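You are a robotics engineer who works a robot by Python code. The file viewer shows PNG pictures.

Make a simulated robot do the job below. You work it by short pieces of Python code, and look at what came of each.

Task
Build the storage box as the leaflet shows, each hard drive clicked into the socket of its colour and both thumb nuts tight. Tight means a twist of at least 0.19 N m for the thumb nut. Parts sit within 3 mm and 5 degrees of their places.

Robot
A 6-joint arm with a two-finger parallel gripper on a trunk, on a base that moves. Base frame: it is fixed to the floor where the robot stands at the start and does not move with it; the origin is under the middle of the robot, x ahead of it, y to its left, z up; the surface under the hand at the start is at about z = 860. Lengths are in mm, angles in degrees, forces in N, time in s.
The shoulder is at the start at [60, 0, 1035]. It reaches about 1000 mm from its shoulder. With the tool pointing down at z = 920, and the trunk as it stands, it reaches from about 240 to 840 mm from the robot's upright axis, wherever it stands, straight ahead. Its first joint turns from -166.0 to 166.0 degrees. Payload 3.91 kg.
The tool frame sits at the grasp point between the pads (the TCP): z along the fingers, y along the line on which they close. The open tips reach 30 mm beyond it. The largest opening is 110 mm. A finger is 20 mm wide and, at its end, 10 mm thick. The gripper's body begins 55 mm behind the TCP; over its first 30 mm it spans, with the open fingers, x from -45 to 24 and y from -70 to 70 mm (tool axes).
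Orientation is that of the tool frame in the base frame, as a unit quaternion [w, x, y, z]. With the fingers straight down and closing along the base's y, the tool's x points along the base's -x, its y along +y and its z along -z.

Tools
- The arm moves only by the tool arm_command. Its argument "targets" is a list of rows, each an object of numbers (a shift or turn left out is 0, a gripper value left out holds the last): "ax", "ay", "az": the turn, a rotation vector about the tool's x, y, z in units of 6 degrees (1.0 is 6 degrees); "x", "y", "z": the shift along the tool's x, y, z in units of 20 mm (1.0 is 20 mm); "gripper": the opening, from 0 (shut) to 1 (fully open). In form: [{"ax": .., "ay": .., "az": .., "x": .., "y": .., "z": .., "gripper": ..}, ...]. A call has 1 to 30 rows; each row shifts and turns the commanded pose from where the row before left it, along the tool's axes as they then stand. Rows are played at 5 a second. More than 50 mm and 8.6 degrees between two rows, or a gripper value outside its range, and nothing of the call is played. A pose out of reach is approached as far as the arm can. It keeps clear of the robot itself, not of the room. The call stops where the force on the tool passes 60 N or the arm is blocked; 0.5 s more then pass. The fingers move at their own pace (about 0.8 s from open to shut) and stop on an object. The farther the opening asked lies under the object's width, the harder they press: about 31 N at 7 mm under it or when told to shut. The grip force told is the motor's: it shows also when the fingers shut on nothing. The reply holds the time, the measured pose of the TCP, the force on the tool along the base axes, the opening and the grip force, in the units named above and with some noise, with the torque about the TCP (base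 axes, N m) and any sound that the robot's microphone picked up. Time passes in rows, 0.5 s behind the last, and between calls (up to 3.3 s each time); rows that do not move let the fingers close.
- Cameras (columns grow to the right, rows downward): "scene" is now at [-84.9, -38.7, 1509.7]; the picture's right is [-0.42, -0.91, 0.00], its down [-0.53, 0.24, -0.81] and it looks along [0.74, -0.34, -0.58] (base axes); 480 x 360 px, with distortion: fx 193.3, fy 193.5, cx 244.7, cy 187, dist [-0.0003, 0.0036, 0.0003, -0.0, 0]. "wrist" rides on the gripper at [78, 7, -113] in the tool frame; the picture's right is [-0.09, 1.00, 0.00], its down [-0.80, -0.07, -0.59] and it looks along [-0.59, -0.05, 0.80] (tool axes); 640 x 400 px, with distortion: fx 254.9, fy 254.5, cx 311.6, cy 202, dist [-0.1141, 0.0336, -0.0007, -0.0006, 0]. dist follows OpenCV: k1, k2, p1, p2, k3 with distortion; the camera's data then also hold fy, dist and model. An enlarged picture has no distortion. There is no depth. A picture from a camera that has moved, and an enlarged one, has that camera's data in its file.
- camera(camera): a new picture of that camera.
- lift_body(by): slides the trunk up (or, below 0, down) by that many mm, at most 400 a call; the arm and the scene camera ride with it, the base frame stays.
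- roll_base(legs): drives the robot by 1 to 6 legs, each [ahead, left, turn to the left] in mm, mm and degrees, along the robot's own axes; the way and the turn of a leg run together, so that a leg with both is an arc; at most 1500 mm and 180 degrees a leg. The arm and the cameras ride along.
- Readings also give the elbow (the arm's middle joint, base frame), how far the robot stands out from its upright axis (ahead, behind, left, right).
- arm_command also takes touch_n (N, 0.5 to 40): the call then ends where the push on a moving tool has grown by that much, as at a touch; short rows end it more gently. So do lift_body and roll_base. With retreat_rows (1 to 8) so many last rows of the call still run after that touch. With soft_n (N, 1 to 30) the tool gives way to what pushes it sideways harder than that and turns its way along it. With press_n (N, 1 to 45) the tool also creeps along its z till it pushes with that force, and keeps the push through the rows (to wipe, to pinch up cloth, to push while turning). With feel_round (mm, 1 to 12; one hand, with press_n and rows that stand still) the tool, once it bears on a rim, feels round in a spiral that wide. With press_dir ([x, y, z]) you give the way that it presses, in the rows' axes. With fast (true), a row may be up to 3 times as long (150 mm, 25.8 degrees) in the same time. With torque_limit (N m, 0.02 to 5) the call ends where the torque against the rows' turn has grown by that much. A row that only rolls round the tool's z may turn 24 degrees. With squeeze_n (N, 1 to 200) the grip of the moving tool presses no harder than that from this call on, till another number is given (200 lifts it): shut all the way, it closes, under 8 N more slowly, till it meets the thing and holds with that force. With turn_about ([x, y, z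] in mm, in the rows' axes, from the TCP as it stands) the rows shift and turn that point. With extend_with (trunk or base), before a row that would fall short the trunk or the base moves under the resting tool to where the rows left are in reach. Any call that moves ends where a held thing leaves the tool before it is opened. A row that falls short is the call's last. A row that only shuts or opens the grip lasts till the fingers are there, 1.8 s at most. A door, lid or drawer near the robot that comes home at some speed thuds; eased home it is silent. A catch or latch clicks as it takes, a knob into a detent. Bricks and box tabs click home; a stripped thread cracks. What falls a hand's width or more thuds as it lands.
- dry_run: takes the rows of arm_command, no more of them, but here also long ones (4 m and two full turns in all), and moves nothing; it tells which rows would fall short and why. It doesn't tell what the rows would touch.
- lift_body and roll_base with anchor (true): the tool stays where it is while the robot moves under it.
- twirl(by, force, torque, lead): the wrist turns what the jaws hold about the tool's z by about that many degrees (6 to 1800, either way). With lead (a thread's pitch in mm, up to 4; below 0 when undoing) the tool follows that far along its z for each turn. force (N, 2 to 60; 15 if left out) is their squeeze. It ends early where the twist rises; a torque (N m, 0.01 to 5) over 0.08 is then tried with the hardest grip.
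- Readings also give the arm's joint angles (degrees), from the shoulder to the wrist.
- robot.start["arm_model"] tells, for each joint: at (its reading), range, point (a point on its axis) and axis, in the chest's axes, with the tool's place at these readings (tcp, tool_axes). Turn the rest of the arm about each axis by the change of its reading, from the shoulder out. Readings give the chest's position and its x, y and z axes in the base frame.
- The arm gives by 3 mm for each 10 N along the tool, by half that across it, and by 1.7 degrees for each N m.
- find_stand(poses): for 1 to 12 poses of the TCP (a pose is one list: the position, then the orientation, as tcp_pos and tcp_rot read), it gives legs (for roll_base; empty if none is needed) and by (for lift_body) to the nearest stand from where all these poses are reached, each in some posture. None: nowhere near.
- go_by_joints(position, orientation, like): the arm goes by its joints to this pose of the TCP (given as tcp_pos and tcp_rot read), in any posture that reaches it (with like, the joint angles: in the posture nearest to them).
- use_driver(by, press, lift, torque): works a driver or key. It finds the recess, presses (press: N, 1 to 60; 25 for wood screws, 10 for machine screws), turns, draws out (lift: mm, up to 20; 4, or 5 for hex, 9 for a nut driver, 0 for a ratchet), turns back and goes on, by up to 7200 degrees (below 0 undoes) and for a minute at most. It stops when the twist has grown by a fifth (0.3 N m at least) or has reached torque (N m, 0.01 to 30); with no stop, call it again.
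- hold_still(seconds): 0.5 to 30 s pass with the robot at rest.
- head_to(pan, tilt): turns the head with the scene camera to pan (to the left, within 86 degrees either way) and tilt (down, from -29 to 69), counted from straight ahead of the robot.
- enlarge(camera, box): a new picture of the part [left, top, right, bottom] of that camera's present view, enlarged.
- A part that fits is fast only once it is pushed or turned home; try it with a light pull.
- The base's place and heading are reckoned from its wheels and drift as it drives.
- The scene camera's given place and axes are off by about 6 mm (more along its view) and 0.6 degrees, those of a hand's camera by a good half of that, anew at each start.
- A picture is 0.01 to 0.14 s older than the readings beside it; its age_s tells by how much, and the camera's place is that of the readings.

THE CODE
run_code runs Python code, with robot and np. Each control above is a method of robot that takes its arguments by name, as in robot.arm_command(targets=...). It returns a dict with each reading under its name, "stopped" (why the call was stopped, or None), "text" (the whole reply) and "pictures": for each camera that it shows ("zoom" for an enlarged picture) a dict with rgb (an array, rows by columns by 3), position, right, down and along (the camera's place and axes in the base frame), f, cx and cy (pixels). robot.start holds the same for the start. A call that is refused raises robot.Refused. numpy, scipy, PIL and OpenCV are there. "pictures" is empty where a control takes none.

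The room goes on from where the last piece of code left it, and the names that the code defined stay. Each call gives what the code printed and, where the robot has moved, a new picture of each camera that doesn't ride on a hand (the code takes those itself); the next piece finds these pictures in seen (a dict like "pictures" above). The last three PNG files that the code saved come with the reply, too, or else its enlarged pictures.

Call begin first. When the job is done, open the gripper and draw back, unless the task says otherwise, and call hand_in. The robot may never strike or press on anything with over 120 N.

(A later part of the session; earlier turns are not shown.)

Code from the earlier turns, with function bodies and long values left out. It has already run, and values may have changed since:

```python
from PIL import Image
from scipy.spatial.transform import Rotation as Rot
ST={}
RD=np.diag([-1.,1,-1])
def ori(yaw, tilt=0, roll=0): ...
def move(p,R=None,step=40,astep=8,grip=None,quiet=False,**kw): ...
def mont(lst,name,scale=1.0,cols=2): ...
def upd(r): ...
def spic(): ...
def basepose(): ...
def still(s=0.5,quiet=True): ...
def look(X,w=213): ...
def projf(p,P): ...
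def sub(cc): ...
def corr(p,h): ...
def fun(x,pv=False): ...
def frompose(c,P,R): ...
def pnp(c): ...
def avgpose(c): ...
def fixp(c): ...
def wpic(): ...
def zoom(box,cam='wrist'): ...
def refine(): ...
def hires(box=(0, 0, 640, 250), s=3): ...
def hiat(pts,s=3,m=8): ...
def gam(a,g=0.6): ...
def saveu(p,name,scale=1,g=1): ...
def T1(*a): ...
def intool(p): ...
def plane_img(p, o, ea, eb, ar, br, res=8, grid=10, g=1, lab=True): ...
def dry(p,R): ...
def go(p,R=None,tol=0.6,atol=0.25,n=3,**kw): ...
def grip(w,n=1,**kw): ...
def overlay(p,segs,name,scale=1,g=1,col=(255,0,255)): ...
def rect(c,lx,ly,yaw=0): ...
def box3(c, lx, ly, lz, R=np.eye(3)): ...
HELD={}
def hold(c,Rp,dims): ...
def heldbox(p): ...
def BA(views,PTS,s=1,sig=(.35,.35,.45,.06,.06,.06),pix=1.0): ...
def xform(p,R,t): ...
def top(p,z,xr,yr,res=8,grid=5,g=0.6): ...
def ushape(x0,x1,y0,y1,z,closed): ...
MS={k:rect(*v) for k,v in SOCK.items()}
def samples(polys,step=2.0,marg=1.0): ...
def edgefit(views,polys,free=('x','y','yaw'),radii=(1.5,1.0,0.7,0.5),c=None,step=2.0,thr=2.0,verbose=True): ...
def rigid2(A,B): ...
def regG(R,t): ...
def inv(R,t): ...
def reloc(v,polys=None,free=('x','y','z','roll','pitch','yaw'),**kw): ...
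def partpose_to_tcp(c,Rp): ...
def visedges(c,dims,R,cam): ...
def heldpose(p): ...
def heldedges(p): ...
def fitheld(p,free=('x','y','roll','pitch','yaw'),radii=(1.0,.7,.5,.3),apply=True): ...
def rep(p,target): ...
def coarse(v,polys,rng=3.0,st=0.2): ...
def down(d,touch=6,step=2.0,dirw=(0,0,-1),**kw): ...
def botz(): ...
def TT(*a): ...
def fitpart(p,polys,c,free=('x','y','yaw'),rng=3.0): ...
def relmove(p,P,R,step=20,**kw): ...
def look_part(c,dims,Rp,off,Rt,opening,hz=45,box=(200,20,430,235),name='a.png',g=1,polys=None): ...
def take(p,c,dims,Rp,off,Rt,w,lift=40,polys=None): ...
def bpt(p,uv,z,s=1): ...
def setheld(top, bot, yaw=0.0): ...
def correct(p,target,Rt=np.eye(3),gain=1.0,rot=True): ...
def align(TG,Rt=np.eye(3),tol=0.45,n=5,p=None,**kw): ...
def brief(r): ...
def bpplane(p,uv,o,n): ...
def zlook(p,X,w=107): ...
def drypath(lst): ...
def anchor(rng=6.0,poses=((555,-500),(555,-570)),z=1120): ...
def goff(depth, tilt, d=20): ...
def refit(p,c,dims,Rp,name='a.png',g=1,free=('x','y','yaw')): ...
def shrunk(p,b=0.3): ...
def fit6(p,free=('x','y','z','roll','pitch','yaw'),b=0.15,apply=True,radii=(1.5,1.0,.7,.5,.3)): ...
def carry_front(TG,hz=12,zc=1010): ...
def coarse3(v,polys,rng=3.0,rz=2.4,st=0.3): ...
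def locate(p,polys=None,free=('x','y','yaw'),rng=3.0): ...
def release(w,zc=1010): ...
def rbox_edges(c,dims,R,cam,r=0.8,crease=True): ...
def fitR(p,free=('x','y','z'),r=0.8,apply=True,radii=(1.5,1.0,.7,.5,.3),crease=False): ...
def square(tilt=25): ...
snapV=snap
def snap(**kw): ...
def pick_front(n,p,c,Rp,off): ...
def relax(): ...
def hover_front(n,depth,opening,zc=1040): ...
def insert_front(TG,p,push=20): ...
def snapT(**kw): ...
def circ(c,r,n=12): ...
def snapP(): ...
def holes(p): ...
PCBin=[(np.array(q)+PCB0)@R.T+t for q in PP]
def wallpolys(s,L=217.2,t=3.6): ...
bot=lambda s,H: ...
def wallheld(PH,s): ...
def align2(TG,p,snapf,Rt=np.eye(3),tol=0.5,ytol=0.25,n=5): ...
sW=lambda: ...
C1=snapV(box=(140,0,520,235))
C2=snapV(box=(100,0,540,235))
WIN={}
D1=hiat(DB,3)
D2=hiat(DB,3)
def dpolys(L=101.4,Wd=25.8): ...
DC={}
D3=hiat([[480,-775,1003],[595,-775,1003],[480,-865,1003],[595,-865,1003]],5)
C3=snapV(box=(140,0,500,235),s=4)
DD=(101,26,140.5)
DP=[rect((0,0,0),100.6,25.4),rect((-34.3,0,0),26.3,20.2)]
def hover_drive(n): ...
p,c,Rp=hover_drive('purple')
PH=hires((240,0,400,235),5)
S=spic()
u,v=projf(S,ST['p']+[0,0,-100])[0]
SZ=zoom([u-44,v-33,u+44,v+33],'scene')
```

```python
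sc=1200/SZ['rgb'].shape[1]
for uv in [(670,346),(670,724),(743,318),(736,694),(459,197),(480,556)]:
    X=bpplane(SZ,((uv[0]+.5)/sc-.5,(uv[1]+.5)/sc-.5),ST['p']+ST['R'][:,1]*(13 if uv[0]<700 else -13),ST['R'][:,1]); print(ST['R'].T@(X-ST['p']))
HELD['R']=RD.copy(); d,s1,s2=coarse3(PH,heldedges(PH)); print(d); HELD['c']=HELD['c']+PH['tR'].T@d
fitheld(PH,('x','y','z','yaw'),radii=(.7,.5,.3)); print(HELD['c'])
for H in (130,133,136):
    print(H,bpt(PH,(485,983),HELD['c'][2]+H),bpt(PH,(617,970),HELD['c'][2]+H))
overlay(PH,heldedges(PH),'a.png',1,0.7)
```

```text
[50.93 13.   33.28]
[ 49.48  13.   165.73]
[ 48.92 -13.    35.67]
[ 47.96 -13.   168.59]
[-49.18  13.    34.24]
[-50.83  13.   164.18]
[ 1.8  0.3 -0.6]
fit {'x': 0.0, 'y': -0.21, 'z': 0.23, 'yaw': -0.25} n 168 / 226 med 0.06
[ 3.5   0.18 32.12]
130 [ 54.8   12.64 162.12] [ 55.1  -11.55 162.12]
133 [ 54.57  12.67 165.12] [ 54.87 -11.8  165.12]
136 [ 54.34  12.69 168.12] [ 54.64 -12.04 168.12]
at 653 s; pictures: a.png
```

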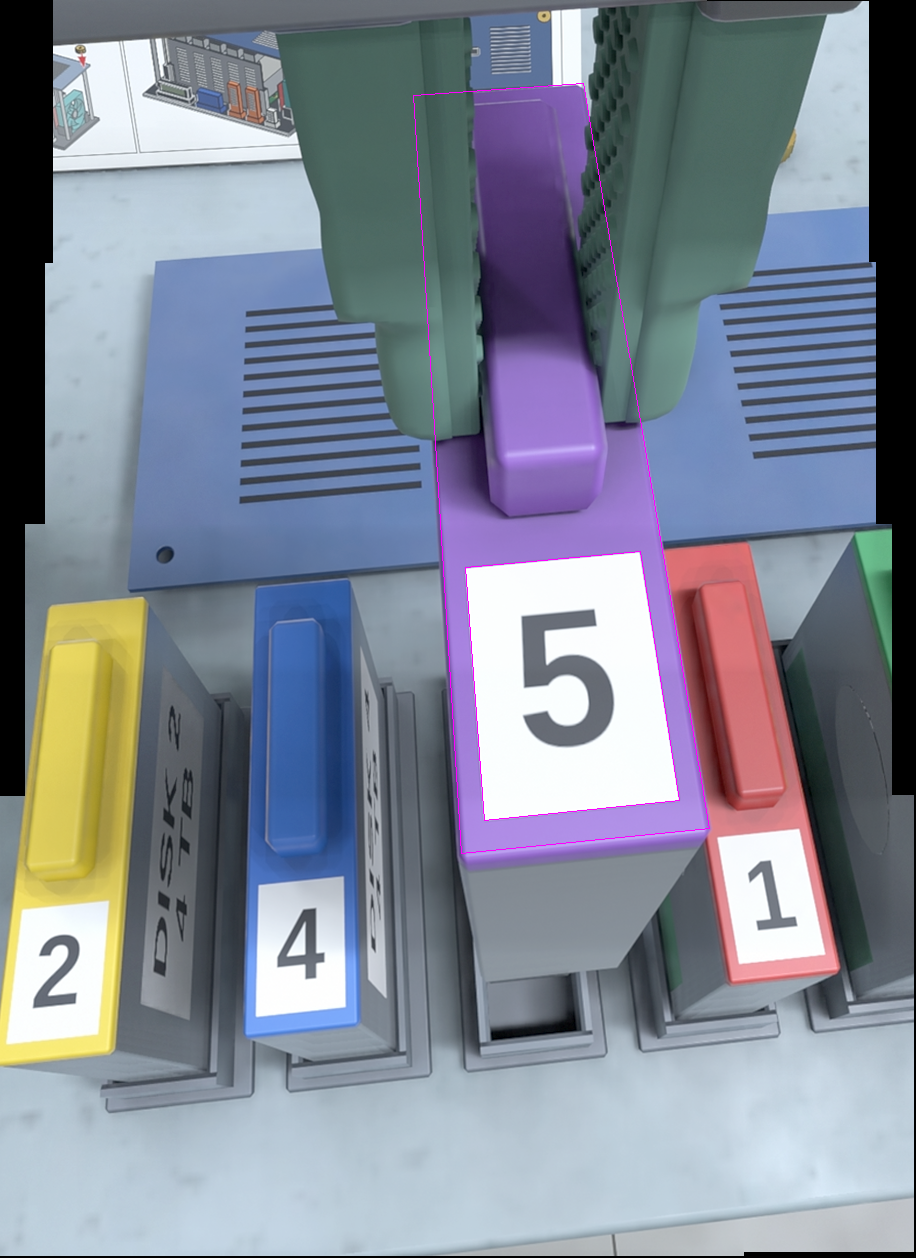

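```python
upd(robot.head_to(pan=-15,tilt=45))
setheld([3.5,0.18,32.1],[4.2,0.43,165.1],0.0); HELD['dims']=(101,26,133)
DPH=DP+[[[-50.5,12.4,-133],[-50.5,-12.4,-133]]]; HELD['polys']=DPH
BAY=dict(red=-431.7,yellow=-471.7,green=-511.7,blue=-551.7,purple=-591.7)
MD=dict(wf=WIN['f'],wb=WIN['b'],fr=[MS['tbat'],MS['tdisp'],MS['to1'],MS['to2'],MS['twh'],MS['tfan']],pcb=PCBin[3:])
def mdl(): return [q for v in MD.values() for q in v]
sD=lambda: locate(hires((170,0,460,215),3.5),mdl(),rng=2.7)
TG=np.array([587.95,BAY['purple'],999.5])
move([591,BAY['purple'],1238],ori(0),quiet=True,step=25)
go(*partpose_to_tcp(TG+[0,0,133+14],np.eye(3)),step=15)
p=sD(); rep(p,TG); overlay(p,mdl()+heldedges(p),'a.png',1.2,0.8)
```

```text
t 660.2 p [ 592.9 -591.9 1178.5] yaw 0.0 z [    4.     0. -1000.] F [-0.4 -0.4 -5.6] T [-0.02 -0.01  0.03] w 12.9 31.1  
loc shift [-0.91 -0.35 -1.52] score 4.58/4.15 drot [ 0.    0.   -0.12]
bottom [ 588.17 -592.21 1012.02] err [ 0.22 -0.51] rot [ 0.11  0.05 -0.1 ]
at 660 s; pictures: scene, a.png
```

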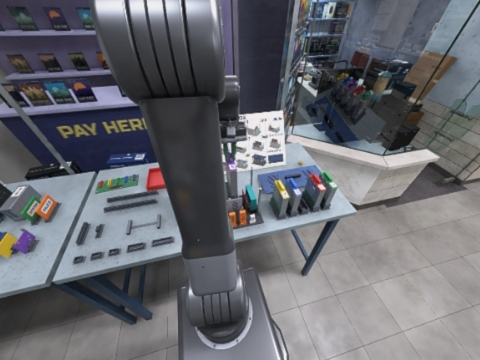

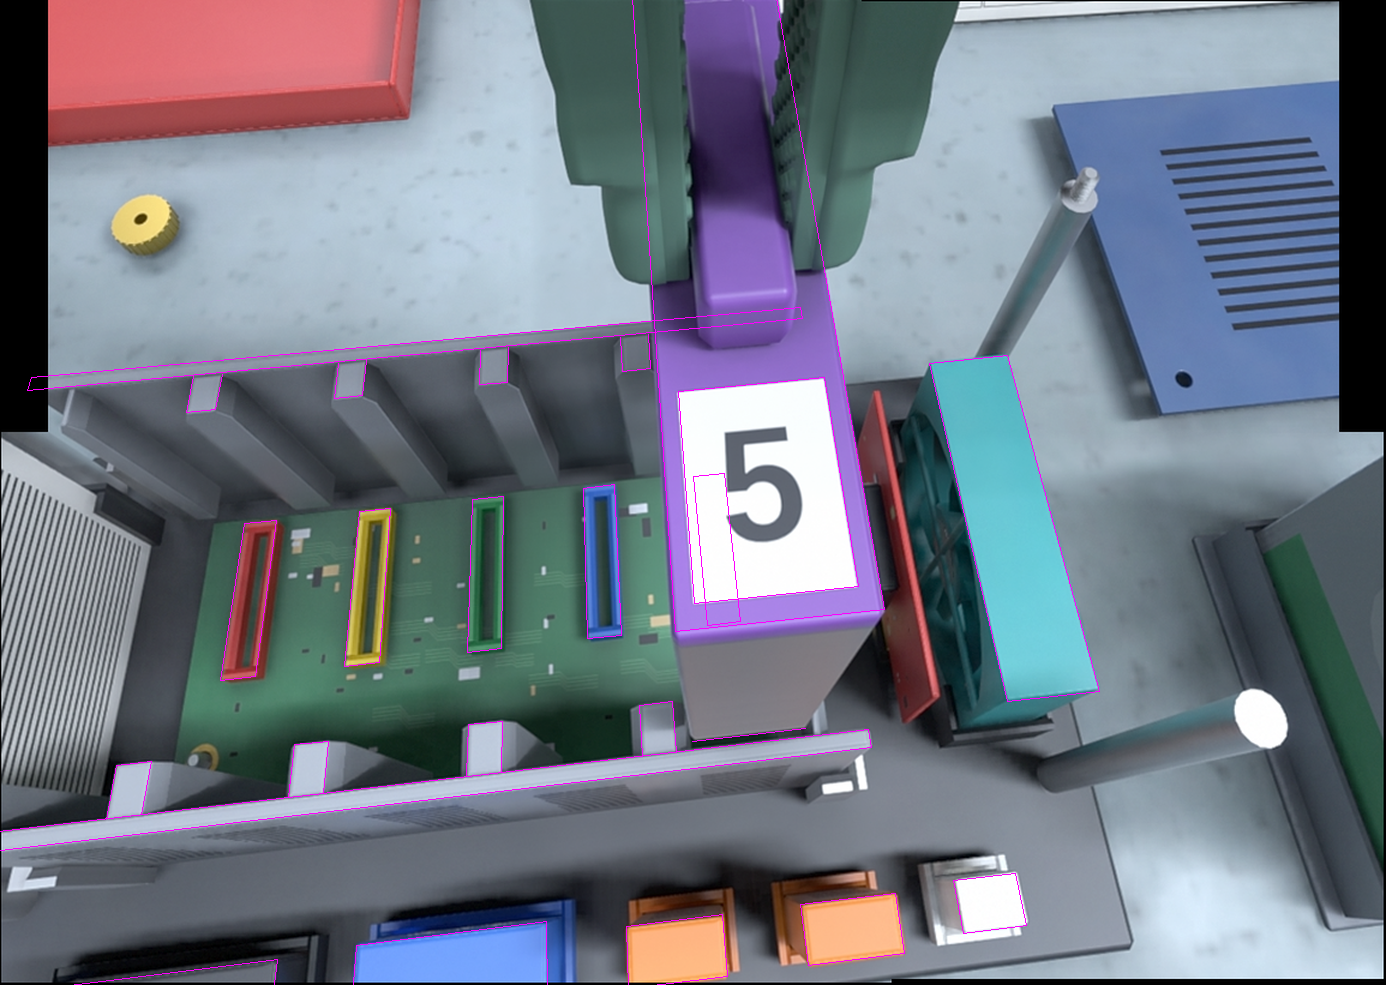

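```python
p=align2(TG,p,sD,tol=0.35,ytol=0.35)
z=zlook(p,[537,TG[1],998]); saveu(z,'b.png',1.6,0.8); overlay(z,WIN['f']+heldedges(z),'a.png',1.6,0.8); print(heldedges(z)[-1])
```

```text
loc shift [ 0.48 -0.98 -0.98] score 4.75/4.23 drot [ 0.    0.   -0.07]
bottom [ 588.26 -591.18  998.51] err [0.31 0.52] rot [ 0.14  0.11 -0.07]
loc shift [-0.48 -0.83 -0.95] score 4.71/4.28 drot [-0.   -0.   -0.07]
bottom [ 588.29 -592.5  1000.34] err [ 0.34 -0.8 ] rot [ 0.18  0.1  -0.09]
loc shift [ 0.07 -0.89 -0.64] score 4.69/4.22 drot [ 0.  -0.  -0.1]
bottom [ 587.65 -591.17  999.04] err [-0.3   0.53] rot [ 0.11  0.08 -0.06]
loc shift [ 0.77 -0.54 -1.82] score 4.68/4.08 drot [ 0.    0.   -0.09]
bottom [ 587.74 -592.11  999.63] err [-0.21 -0.41] rot [ 0.15  0.1  -0.08]
loc shift [-0.06 -1.28 -0.53] score 4.63/4.20 drot [ 0.   -0.   -0.11]
bottom [ 588.28 -591.06  999.5 ] err [0.33 0.64] rot [ 0.14  0.08 -0.07]
[[ 537.79 -578.6   999.6 ]
 [ 537.76 -603.4   999.54]]
at 663 s; pictures: scene, b.png, a.png
```

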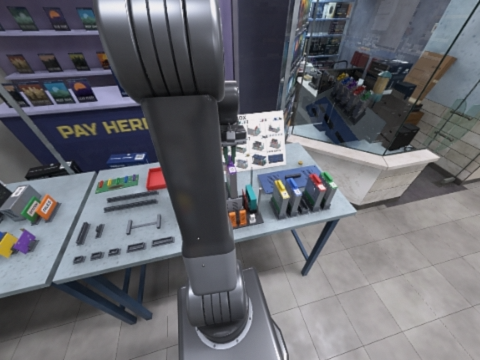

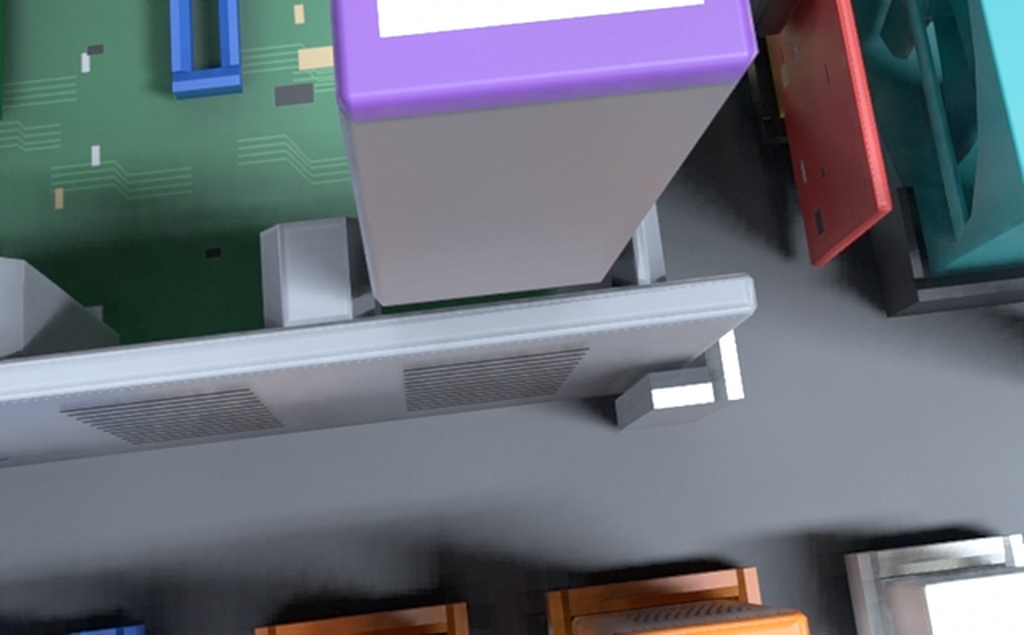

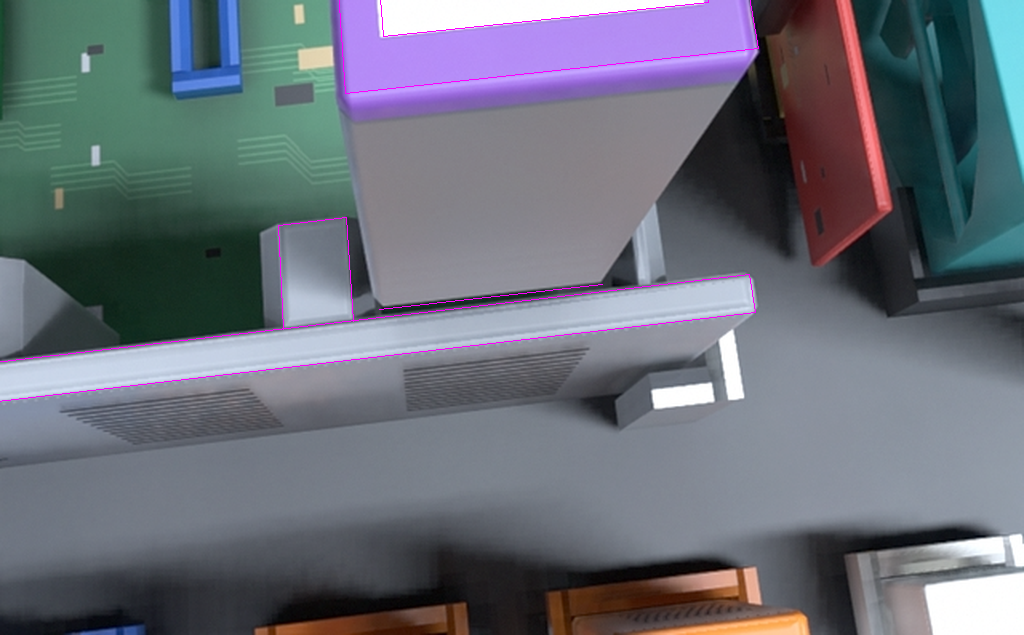

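```python
r=down(20,touch=4,step=1.5); print(botz())
p=sD(); rep(p,TG); overlay(p,mdl()+heldedges(p),'a.png',1.0,0.8)
```

```text
t 666.6 p [ 590.4 -590.9 1146.3] yaw 0.0 z [    4.     1. -1000.] F [-0.5 -0.4 -6. ] T [-0.03 -0.01  0.02] w 12.9 30.9  
[ 586.76 -590.43  981.28]
loc shift [ 0.92 -1.05 -1.04] score 4.25/3.96 drot [-0.    0.   -0.12]
bottom [ 587.64 -591.52  980.28] err [-0.31  0.18] rot [ 0.18  0.14 -0.04]
at 667 s; pictures: scene, a.png
```

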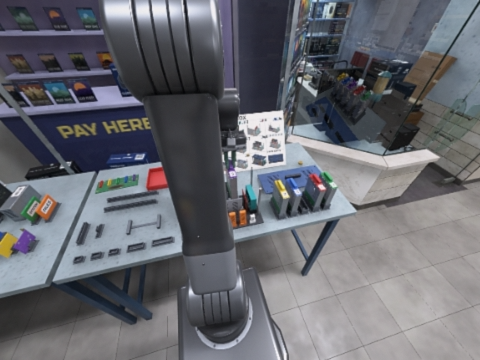

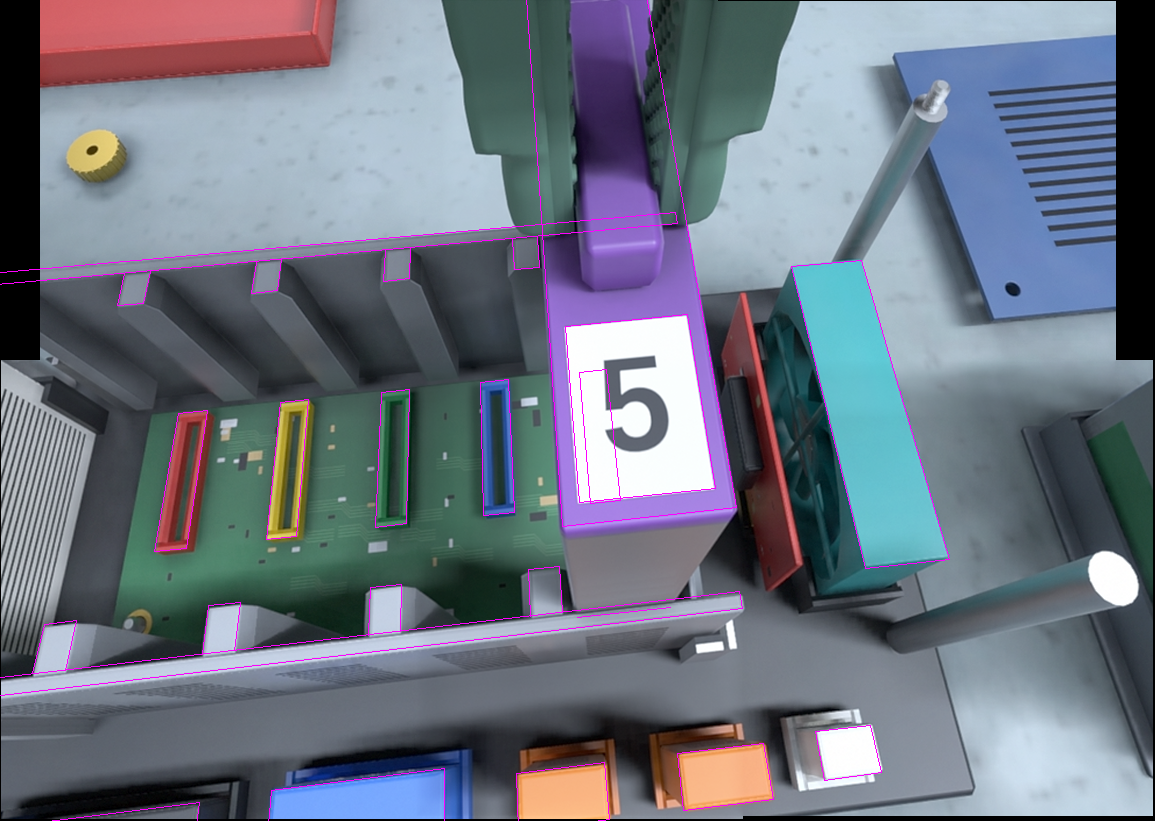

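```python
r=down(80,touch=7,step=4); print(botz())
p=sD(); rep(p,TG)
if not r['stopped']:
    r=down(18,touch=10,step=1); print(botz())
p=sD(); rep(p,TG); overlay(p,mdl()+heldedges(p),'a.png',1.0,0.8)
```

```text
t 671.2 p [ 591.7 -591.4 1064.8] yaw 0.0 z [    4.     1. -1000.] F [ 0.4 -0.3 -6.2] T [ 0.   -0.01  0.01] w 12.9 30.4  
[ 587.4  -591.36  900.4 ]
loc shift [ 1.38  0.19 -1.  ] score 4.19/3.57 drot [-0.   -0.    0.09]
bottom [ 588.39 -591.4   899.76] err [0.44 0.3 ] rot [0.16 0.05 0.06]
t 675.6 p [ 590.9 -591.5 1050.9] yaw 0.0 z [    4.     1. -1000.] F [ 0.   0.7 -3.3] T [0.07 0.1  0.03] w 12.9 31.1 stopped in row 18: the force on the tool changed by as much as was ask ['heard: snap']
[ 587.81 -591.55  885.89]
loc shift [ 0.62  0.26 -0.44] score 4.21/3.57 drot [ 0.   -0.   -0.11]
bottom [ 588.67 -591.53  885.5 ] err [0.72 0.17] rot [ 0.09  0.13 -0.12]
at 676 s; pictures: scene, a.png
```

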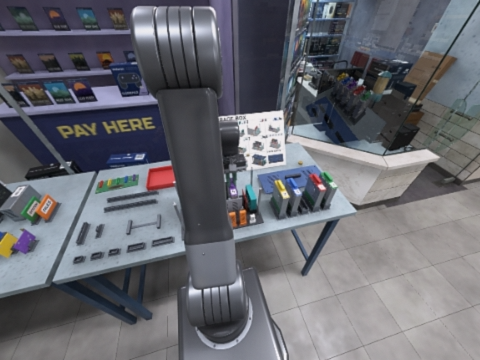

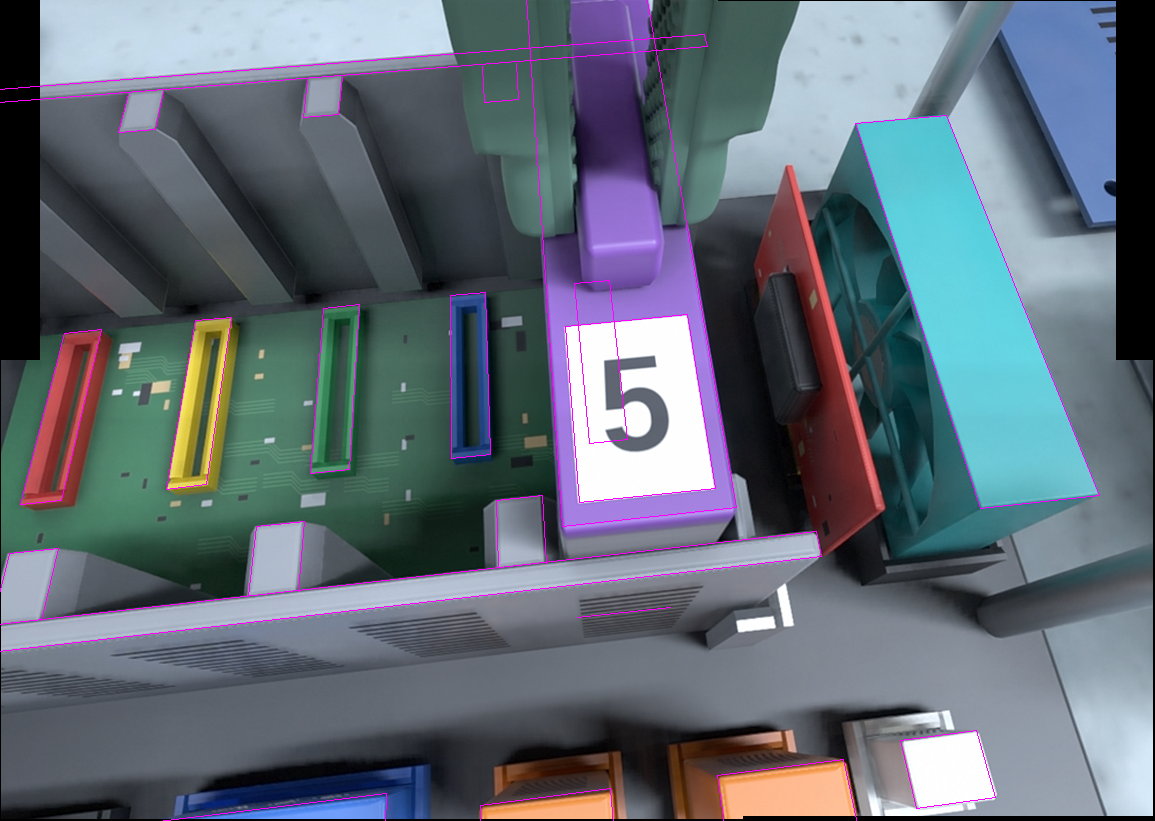

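```python
def finish_drive(n):
    r=down(9,touch=18,step=1); print(botz(),'snap' in r['text']); relax()
    p=sD(); c,R=heldpose(p); print('cap top',c); MD['d'+n]=[np.array(q)@R.T+c for q in DP]; MD['pcb']=[q for q in MD['pcb'] if abs(q[:4,1].mean()-BAY[n])>10]
    grip(26,n=2); down(30,touch=6,step=5,dirw=(0,0,1)); move(ST['p']*[1,1,0]+[0,0,1140],ori(0),quiet=True)
def fetch_drive(n):
    p,c,Rp=hover_drive(n); assert np.abs(c[:2]-DC[n][:2]).max()<2.5
    r=take(p,c,DD,Rp,(3,0,31.5),ori(0),13,lift=50,polys=DP); assert not r['stopped'] and 11<ST['w']<15
    move(ST['p']+[0,0,150],step=20,quiet=True); still()
    PH=hires((240,0,400,235),5); HELD['R']=RD.copy(); HELD['dims']=(101,26,133); HELD['polys']=DP
    d,s1,s2=coarse3(PH,heldedges(PH),rz=1.2); HELD['c']=HELD['c']+PH['tR'].T@d
    fitheld(PH,('x','y','z','yaw'),radii=(.7,.5,.3)); yw=np.degrees(Rot.from_matrix(HELD['R']@RD).as_rotvec())[2]
    it=intool(PH); b0=HELD['c']+[50.5,0,133]
    seg=[[b0+[0,11,0],b0+[0,-11,0]]]; R,t,x=edgefit([it],seg,('x',),radii=(2.2,1,.5),step=1,thr=3); bx=x[0]
    print('held',HELD['c'],'yaw',yw,'bottom dx',bx)
    setheld(HELD['c'],HELD['c']+[bx,0.2,133],yw); HELD['polys']=DPH; overlay(PH,heldedges(PH),'b.png',0.8,0.7)
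    TG=np.array([587.9,BAY[n],999.5])
    move([591,BAY[n],1238],ori(0),quiet=True,step=25)
    go(*partpose_to_tcp(TG+[0,0,133+14],np.eye(3)),step=15)
    p=sD(); rep(p,TG); p=align2(TG,p,sD,tol=0.5,ytol=0.35,n=4); overlay(p,mdl()+heldedges(p),'a.png',1.0,0.8)
    z=zlook(p,[537,TG[1],998]); overlay(z,WIN['f']+heldedges(z),'c.png',1.3,0.8); return p,TG
finish_drive('purple')
p,TG=fetch_drive('blue')
```

```text
t 677.9 p [ 590.9 -591.5 1050.9] yaw 0.0 z [    4.     1. -1000.] F [ 0.7  0.2 -4.1] T [-0.01  0.04 -0.05] w 12.9 30.5 stopped in row 9: the force on the tool changed by as much as was aske 
[ 587.87 -591.54  885.92] False
loc shift [ 0.63  0.23 -0.55] score 4.20/3.49 drot [ 0.    0.   -0.11]
cap top [ 588.96 -591.74 1018.45]
t 678.6 p [ 590.7 -591.6 1051.3] yaw 0.0 z [    4.     1. -1000.] F [ 0.6 -0.2  0.6] T [0.02 0.01 0.02] w 25.5 0.1  ['mean force: [0.49, -0.16, -0.74]']
t 680.2 p [ 591.2 -591.2 1080.8] yaw 0.0 z [    4.     1. -1000.] F [-1.4  0.6 -0.7] T [-0.03 -0.06 -0.01] w 25.5 0.0  
t 685.6 p [ 541.4 -847.2 1067.1] yaw 0.1 z [    4.     4. -1000.] F [-0.2 -0.1  0.2] T [0.01 0.02 0.04] w 29.7 0.1  
fit {'x': 0.26, 'y': -0.19, 'yaw': 0.14} n 212 / 226 med 0.09
coarse [ 0.8 -0.6  0. ] 5.06 4.33
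part [ 539.66 -847.   1004.3 ] [0.   0.   0.14]
t 687.4 p [ 542.1 -845.3 1035.9] yaw 0.0 z [    1.    -6. -1000.] F [-0.2 -0.7  0.1] T [-0.02  0.01  0.  ] w 29.7 0.0  
t 688.5 p [ 542.4 -845.2 1036.2] yaw 0.0 z [    1.    -4. -1000.] F [-1.4 -0.4 -0.5] T [-0.06 -0.04 -0.01] w 12.7 31.2  ['mean force: [-0.14, -0.18, 0.18]']
held [ 2.4  -1.29 31.75]
t 691.5 p [ 542.6 -845.4 1084.3] yaw -0.1 z [   -2.    -2. -1000.] F [ 0.3 -0.3 -5.4] T [-0.01 -0.01  0.  ] w 12.7 31.0  
fit {'x': -0.16, 'y': -0.01, 'z': 0.45, 'yaw': -0.04} n 168 / 226 med 0.04
fit {'x': 0.63} n 22 / 22 med 0.02
held [ 3.16  0.2  31.3 ] yaw 0.040817359162061057 bottom dx 0.6349385092161755
t 700.3 p [ 592.1 -552.1 1178. ] yaw -0.1 z [   -3.    -5. -1000.] F [-0.2  1.  -6. ] T [-0.01 -0.01  0.02] w 12.7 31.0  
loc shift [-0.07 -0.8  -1.6 ] score 4.38/3.97 drot [-0.   -0.   -0.08]
bottom [ 587.68 -553.13 1011.89] err [-0.22 -1.43] rot [-0.2   0.45 -0.19]
loc shift [ 0.57 -0.49 -0.61] score 4.47/4.07 drot [ 0.    0.   -0.03]
bottom [ 587.68 -552.65  999.99] err [-0.22 -0.95] rot [-0.37  0.05 -0.21]
loc shift [ 0.49 -0.57 -0.53] score 4.48/4.02 drot [ 0.   -0.   -0.03]
bottom [ 587.58 -552.63 1000.01] err [-0.32 -0.93] rot [-0.37  0.06 -0.22]
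loc shift [ 1.23 -0.17 -2.  ] score 4.32/3.99 drot [-0.    0.   -0.06]
bottom [ 587.3  -550.77  999.14] err [-0.6   0.93] rot [-0.33  0.02 -0.22]
loc shift [ 1.1  -1.09 -1.82] score 4.47/4.18 drot [-0.   -0.   -0.06]
bottom [ 588.04 -552.04  999.64] err [ 0.14 -0.34] rot [-0.32  0.   -0.22]
at 703 s; pictures: scene, b.png, a.png, c.png
```

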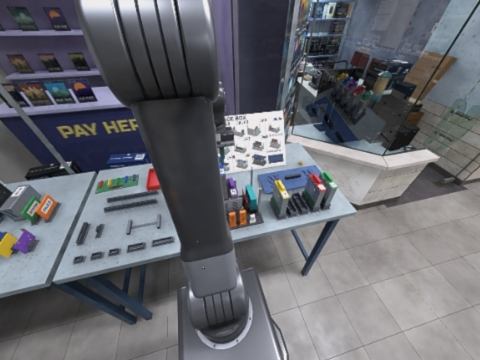

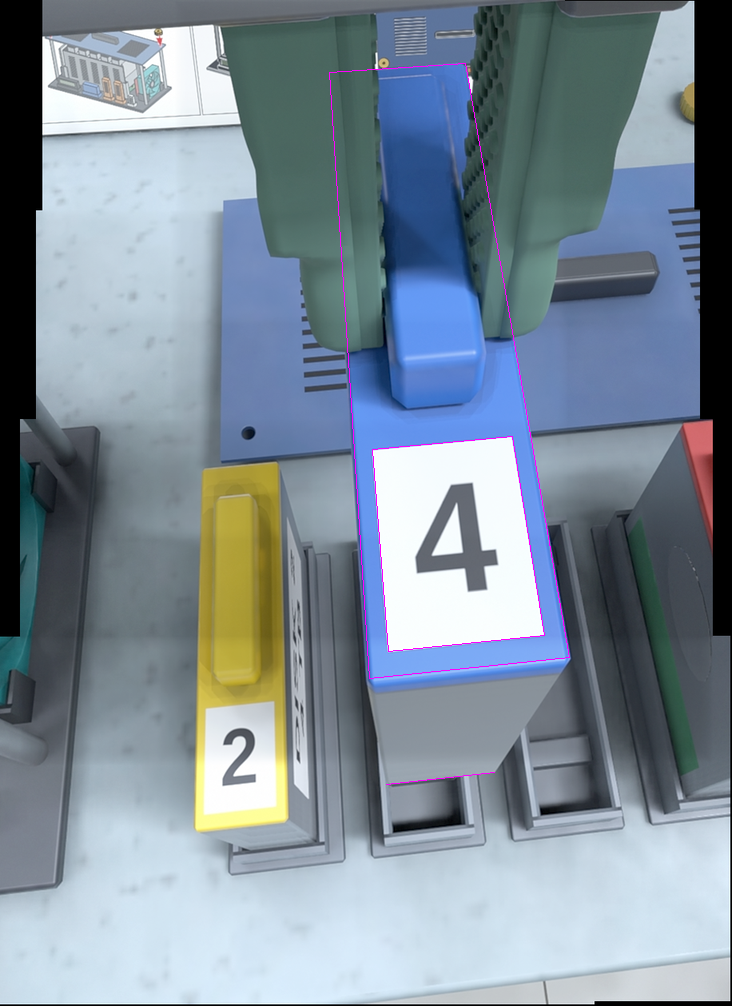

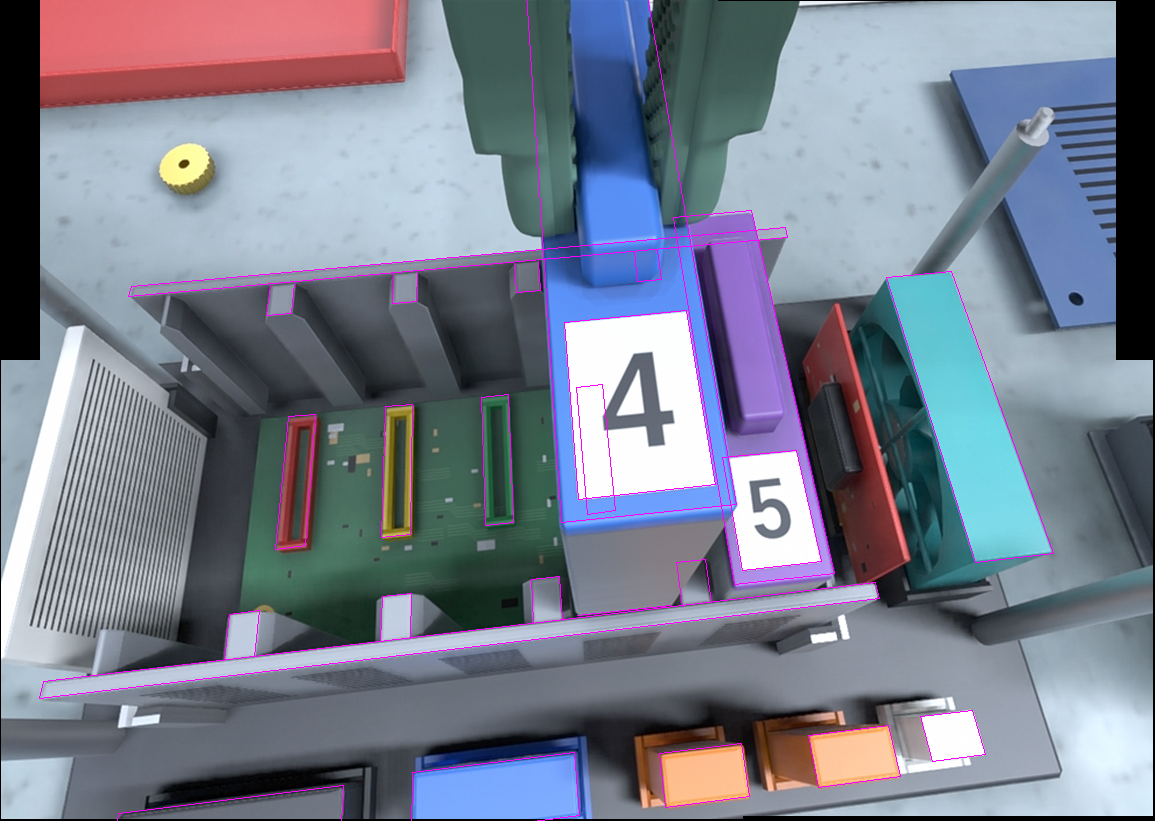

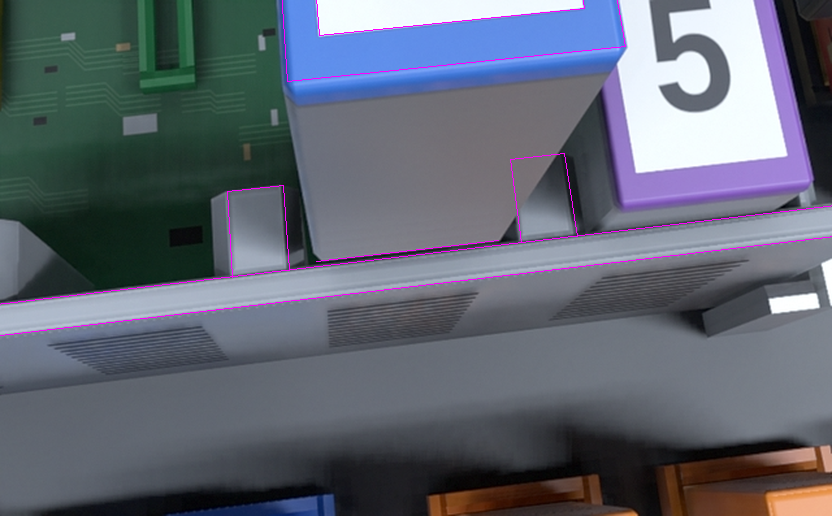

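```python
def slide_drive():
    r=down(20,touch=4,step=1.5); print(botz())
    if r['stopped']: return False
    r=down(80,touch=7,step=4); b=botz(); print(b)
    if r['stopped']: return False
    r=down(b[2]-881,touch=11,step=1); b=botz(); print(b)
    return 'snap' in r['text'] and b[2]<887.5
ok=slide_drive(); print('OK',ok)
if ok:
    finish_drive('blue'); p,TG=fetch_drive('green')
else:
    p=sD(); rep(p,TG); overlay(p,mdl()+heldedges(p),'a.png',1.0,0.8)
```

```text
t 706.5 p [ 591.5 -550.  1147.7] yaw -0.1 z [    3.    -8. -1000.] F [ 0.4 -0.1 -5.6] T [-0.02 -0.04 -0.01] w 12.7 31.2  
[ 587.06 -550.78  982.18]
t 710.9 p [ 592.1 -550.6 1066.4] yaw 0.0 z [    3.    -8. -1000.] F [-0.  -0.2 -5.1] T [ 0.02  0.04 -0.03] w 12.7 31.5  
[ 588.11 -551.72  901.76]
t 715.8 p [ 592.1 -552.  1050.6] yaw -0.1 z [    3.    -4. -1000.] F [-0.3 -1.8 -4.5] T [ 0.03 -0.15 -0.  ] w 12.7 31.2 stopped in row 21: the force on the tool changed by as much as was ask ['heard: snap']
[ 588.08 -551.81  886.6 ]
OK True
t 718.0 p [ 592.  -552.1 1050.5] yaw -0.1 z [    7.    -5. -1000.] F [-0.4 -0.8 -4.8] T [ 0.11 -0.08  0.04] w 12.7 30.6 stopped in row 8: the force on the tool changed by as much as was aske 
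[ 588.66 -551.76  886.32] False
loc shift [ 0.82 -0.44 -1.56] score 4.08/3.43 drot [ 0.   -0.    0.03]
cap top [ 589.08 -551.75 1017.84]
t 718.7 p [ 592.1 -551.9 1050.1] yaw -0.1 z [    6.    -3. -1000.] F [ 0.4 -0.8 -0.5] T [-0.   -0.03  0.02] w 25.8 0.1  ['mean force: [-0.08, -0.39, -0.87]']
t 720.3 p [ 591.1 -550.7 1081.4] yaw -0.1 z [    6.    -3. -1000.] F [-0.6  0.   0. ] T [ 0.    0.02 -0.04] w 25.8 0.1  
t 726.3 p [  542.3 -1011.6  1065.8] yaw -0.0 z [    1.    -0. -1000.] F [-0.7 -0.3 -0.8] T [ 0.01 -0.01  0.01] w 29.8 0.1  
fit {'x': -0.29, 'y': 0.11, 'yaw': 0.37} n 204 / 226 med 0.08
coarse [2.  0.8 0. ] 5.27 4.41
part [  540.31 -1010.96  1004.3 ] [0.   0.   0.37]
t 727.8 p [  542.9 -1011.2  1037.1] yaw 0.5 z [   -2.     2. -1000.] F [1.2 0.3 1.2] T [ 0.03 -0.    0.03] w 29.8 0.1  
t 729.0 p [  541.6 -1011.4  1035.3] yaw 0.4 z [   -2.     2. -1000.] F [-0.4  0.2 -0.1] T [-0.04 -0.   -0.02] w 12.5 31.3  ['mean force: [0.07, -0.29, -0.3]']
held [ 1.36 -0.24 31.03]
t 732.0 p [  543.1 -1011.7  1086. ] yaw 0.5 z [   -5.     3. -1000.] F [-0.2  0.  -5.2] T [-0.02 -0.01  0.02] w 12.5 31.6  
fit {'x': -0.12, 'y': -0.19, 'z': 0.0, 'yaw': -0.16} n 166 / 226 med 0.05
fit {'x': 0.51} n 19 / 22 med 0.03
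held [ 2.06  0.17 32.23] yaw 0.16177525460725797 bottom dx 0.5120727390410967
t 742.9 p [ 589.  -510.8 1177.6] yaw 0.4 z [    9.    -3. -1000.] F [-0.1  0.2 -6.2] T [ 0.01  0.05 -0.  ] w 12.5 30.7  
loc shift [ 0.13 -0.81 -1.3 ] score 4.43/4.28 drot [0.   0.   0.02]
bottom [ 588.15 -511.7  1010.94] err [ 0.25 -0.  ] rot [-0.08 -0.31  0.3 ]
loc shift [ 0.38 -0.4  -1.82] score 4.47/4.06 drot [ 0. -0. -0.]
bottom [ 588.27 -512.47 1001.26] err [ 0.37 -0.77] rot [-0.06 -0.17  0.09]
loc shift [ 0.14 -0.63 -1.16] score 4.34/4.11 drot [ 0.   -0.   -0.04]
bottom [ 587.68 -511.28  999.5 ] err [-0.22  0.42] rot [-0.1  -0.15  0.09]
at 744 s; pictures: scene, b.png, a.png, c.png
```

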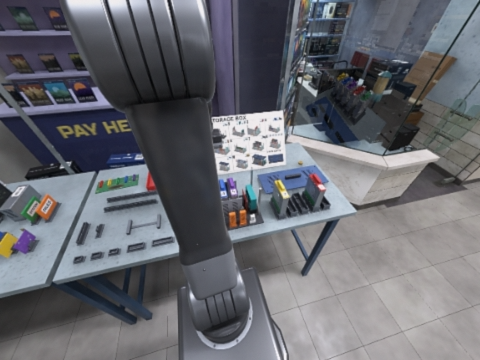

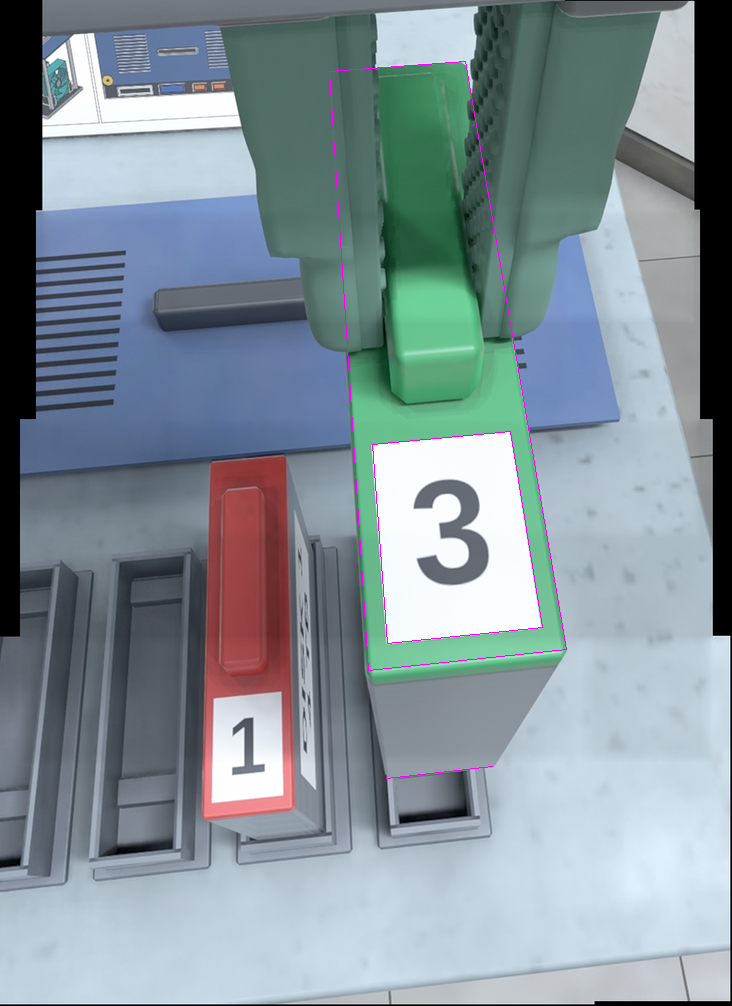

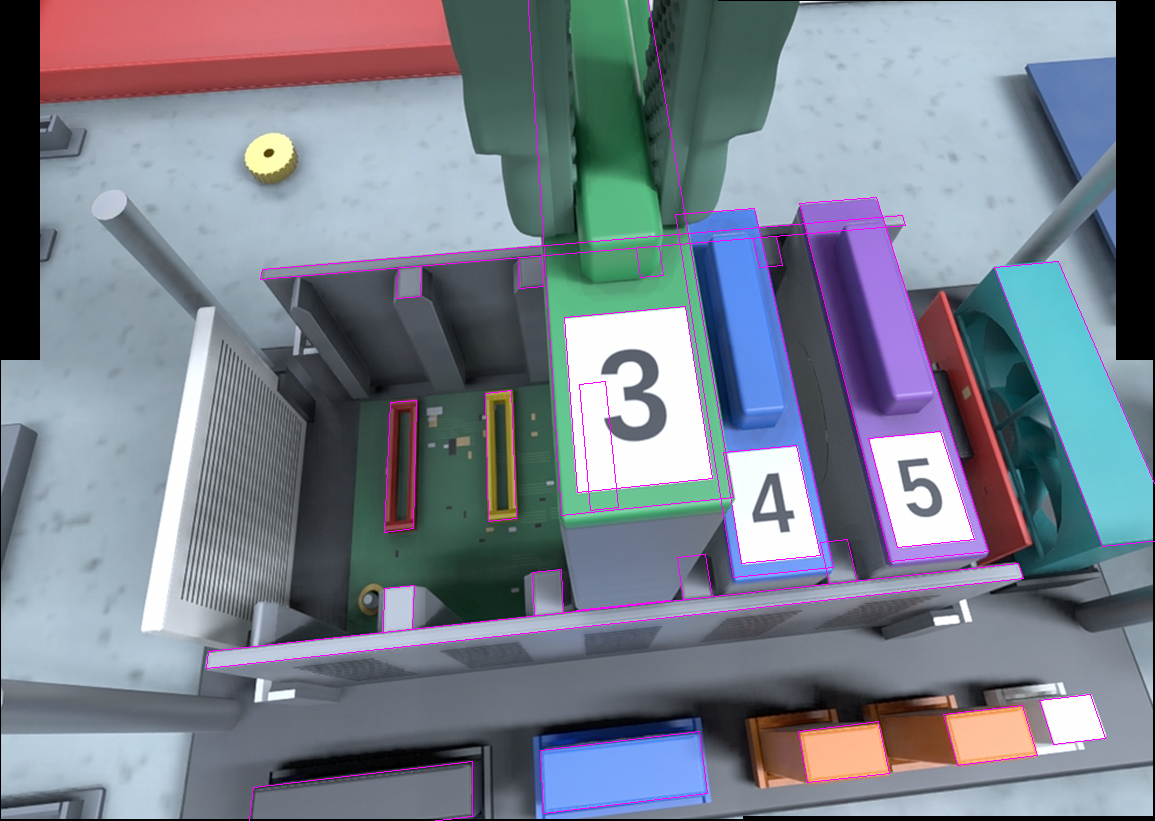

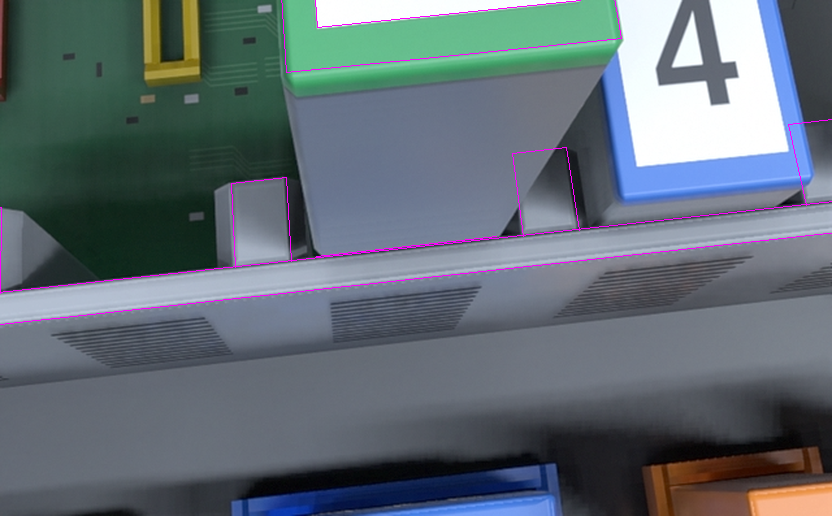

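```python
TG[0]=588.2; p=align2(TG,p,sD,tol=0.4,ytol=0.35,n=3)
ok=slide_drive(); print('OK',ok)
import inspect
if ok:
    finish_drive('green'); p,TG=fetch_drive('yellow')
else:
    p=sD(); rep(p,TG); overlay(p,mdl()+heldedges(p),'a.png',1.0,0.8)
```

```text
loc shift [ 0.85 -0.68 -1.34] score 4.49/4.19 drot [-0.   -0.    0.03]
bottom [ 588.44 -512.53  999.04] err [ 0.24 -0.83] rot [-0.06 -0.13  0.08]
loc shift [ 0.78 -0.32 -1.24] score 4.40/4.15 drot [-0.   -0.   -0.03]
bottom [ 587.99 -510.97  999.95] err [-0.21  0.73] rot [-0.1  -0.13  0.1 ]
loc shift [ 0.68 -0.25 -1.22] score 4.35/4.03 drot [ 0.    0.   -0.05]
bottom [ 587.92 -511.04  999.92] err [-0.28  0.66] rot [-0.1  -0.13  0.08]
t 748.9 p [ 588.7 -512.2 1146.3] yaw 0.3 z [    6.    -3. -1000.] F [ 0.8 -0.6 -5.9] T [-0.01 -0.    0.01] w 12.5 31.1  
[ 587.78 -512.16  980.67]
t 753.2 p [ 590.5 -511.8 1067. ] yaw 0.3 z [    6.    -3. -1000.] F [-0.2  0.5 -6.2] T [-0.01 -0.02  0.02] w 12.5 31.3  
[ 588.67 -512.29  901.01]
t 757.7 p [ 588.8 -511.2 1051.7] yaw 0.3 z [    6.    -3. -1000.] F [ 0.7  2.3 -3.8] T [ 0.1 -0.  -0. ] w 12.5 30.6 stopped in row 20: the force on the tool changed by as much as was ask ['heard: snap']
[ 588.06 -512.04  886.31]
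OK True
t 760.0 p [ 588.8 -511.2 1051.7] yaw 0.1 z [    6.    -3. -1000.] F [ 0.5  2.3 -3.2] T [ 0.11 -0.06  0.1 ] w 12.5 31.2 stopped in row 9: the force on the tool changed by as much as was aske 
[ 588.06 -512.01  886.31] False
loc shift [ 0.97  0.65 -1.11] score 3.93/3.32 drot [0.   0.   0.01]
cap top [ 588.94 -511.43 1018.13]
t 761.8 p [ 588.6 -511.8 1051.7] yaw 0.1 z [    6.    -3. -1000.] F [ 0.3  0.4 -0.1] T [ 0.03 -0.03 -0.01] w 25.6 0.0  ['mean force: [0.72, 0.98, -1.32]']
t 763.4 p [ 589.8 -511.2 1081.9] yaw 0.1 z [    6.    -3. -1000.] F [-0.1 -0.1 -0.1] T [-0.01  0.02  0.  ] w 25.6 0.0  
t 768.8 p [ 542.  -791.3 1066.2] yaw -0.2 z [    0.     1. -1000.] F [-0.3 -0.6  0.7] T [ 0.    0.03 -0.02] w 29.9 0.0  
fit {'x': 0.31, 'y': -0.07, 'yaw': -0.02} n 156 / 226 med 0.10
coarse [0.8 0.4 0. ] 5.56 4.93
part [ 539.71 -790.97 1004.3 ] [ 0.    0.   -0.02]
t 770.5 p [ 542.2 -791.4 1036.1] yaw -0.1 z [    2.     0. -1000.] F [-0.3 -0.1  0. ] T [0.02 0.01 0.02] w 29.9 0.0  
t 772.1 p [ 542.4 -791.5 1036.5] yaw 0.3 z [   -2.     2. -1000.] F [-0.1  0.1  0.6] T [-0.05 -0.01 -0.04] w 12.6 31.8  ['mean force: [-0.02, -0.09, 0.08]']
held [ 2.71  0.2  31.8 ]
t 775.1 p [ 543.  -791.  1084.8] yaw 0.3 z [   -2.     2. -1000.] F [ 0.9 -0.7 -6. ] T [-0.04 -0.05  0.  ] w 12.6 31.1  
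fit {'x': 0.22, 'y': 0.0, 'z': -0.16, 'yaw': -0.17} n 168 / 226 med 0.05
fit {'x': 0.3} n 22 / 22 med 0.05
held [ 3.39  0.21 30.76] yaw 0.1689304907893154 bottom dx 0.29869790377311245
t 782.6 p [ 591.  -471.8 1176.9] yaw -0.1 z [    3.    -2. -1000.] F [-0.6 -0.4 -6.1] T [ 0.03 -0.01  0.01] w 12.6 31.3  
loc shift [ 0.11  0.05 -1.21] score 4.15/3.95 drot [-0.    0.    0.06]
bottom [ 587.91 -471.85 1012.  ] err [ 0.01 -0.15] rot [-0.05 -0.04 -0.17]
loc shift [ 1.49 -0.09 -0.57] score 4.15/4.06 drot [0.   0.   0.02]
bottom [ 588.24 -471.8   999.73] err [ 0.34 -0.1 ] rot [-0.06 -0.02 -0.16]
at 784 s; pictures: scene, b.png, a.png, c.png
```

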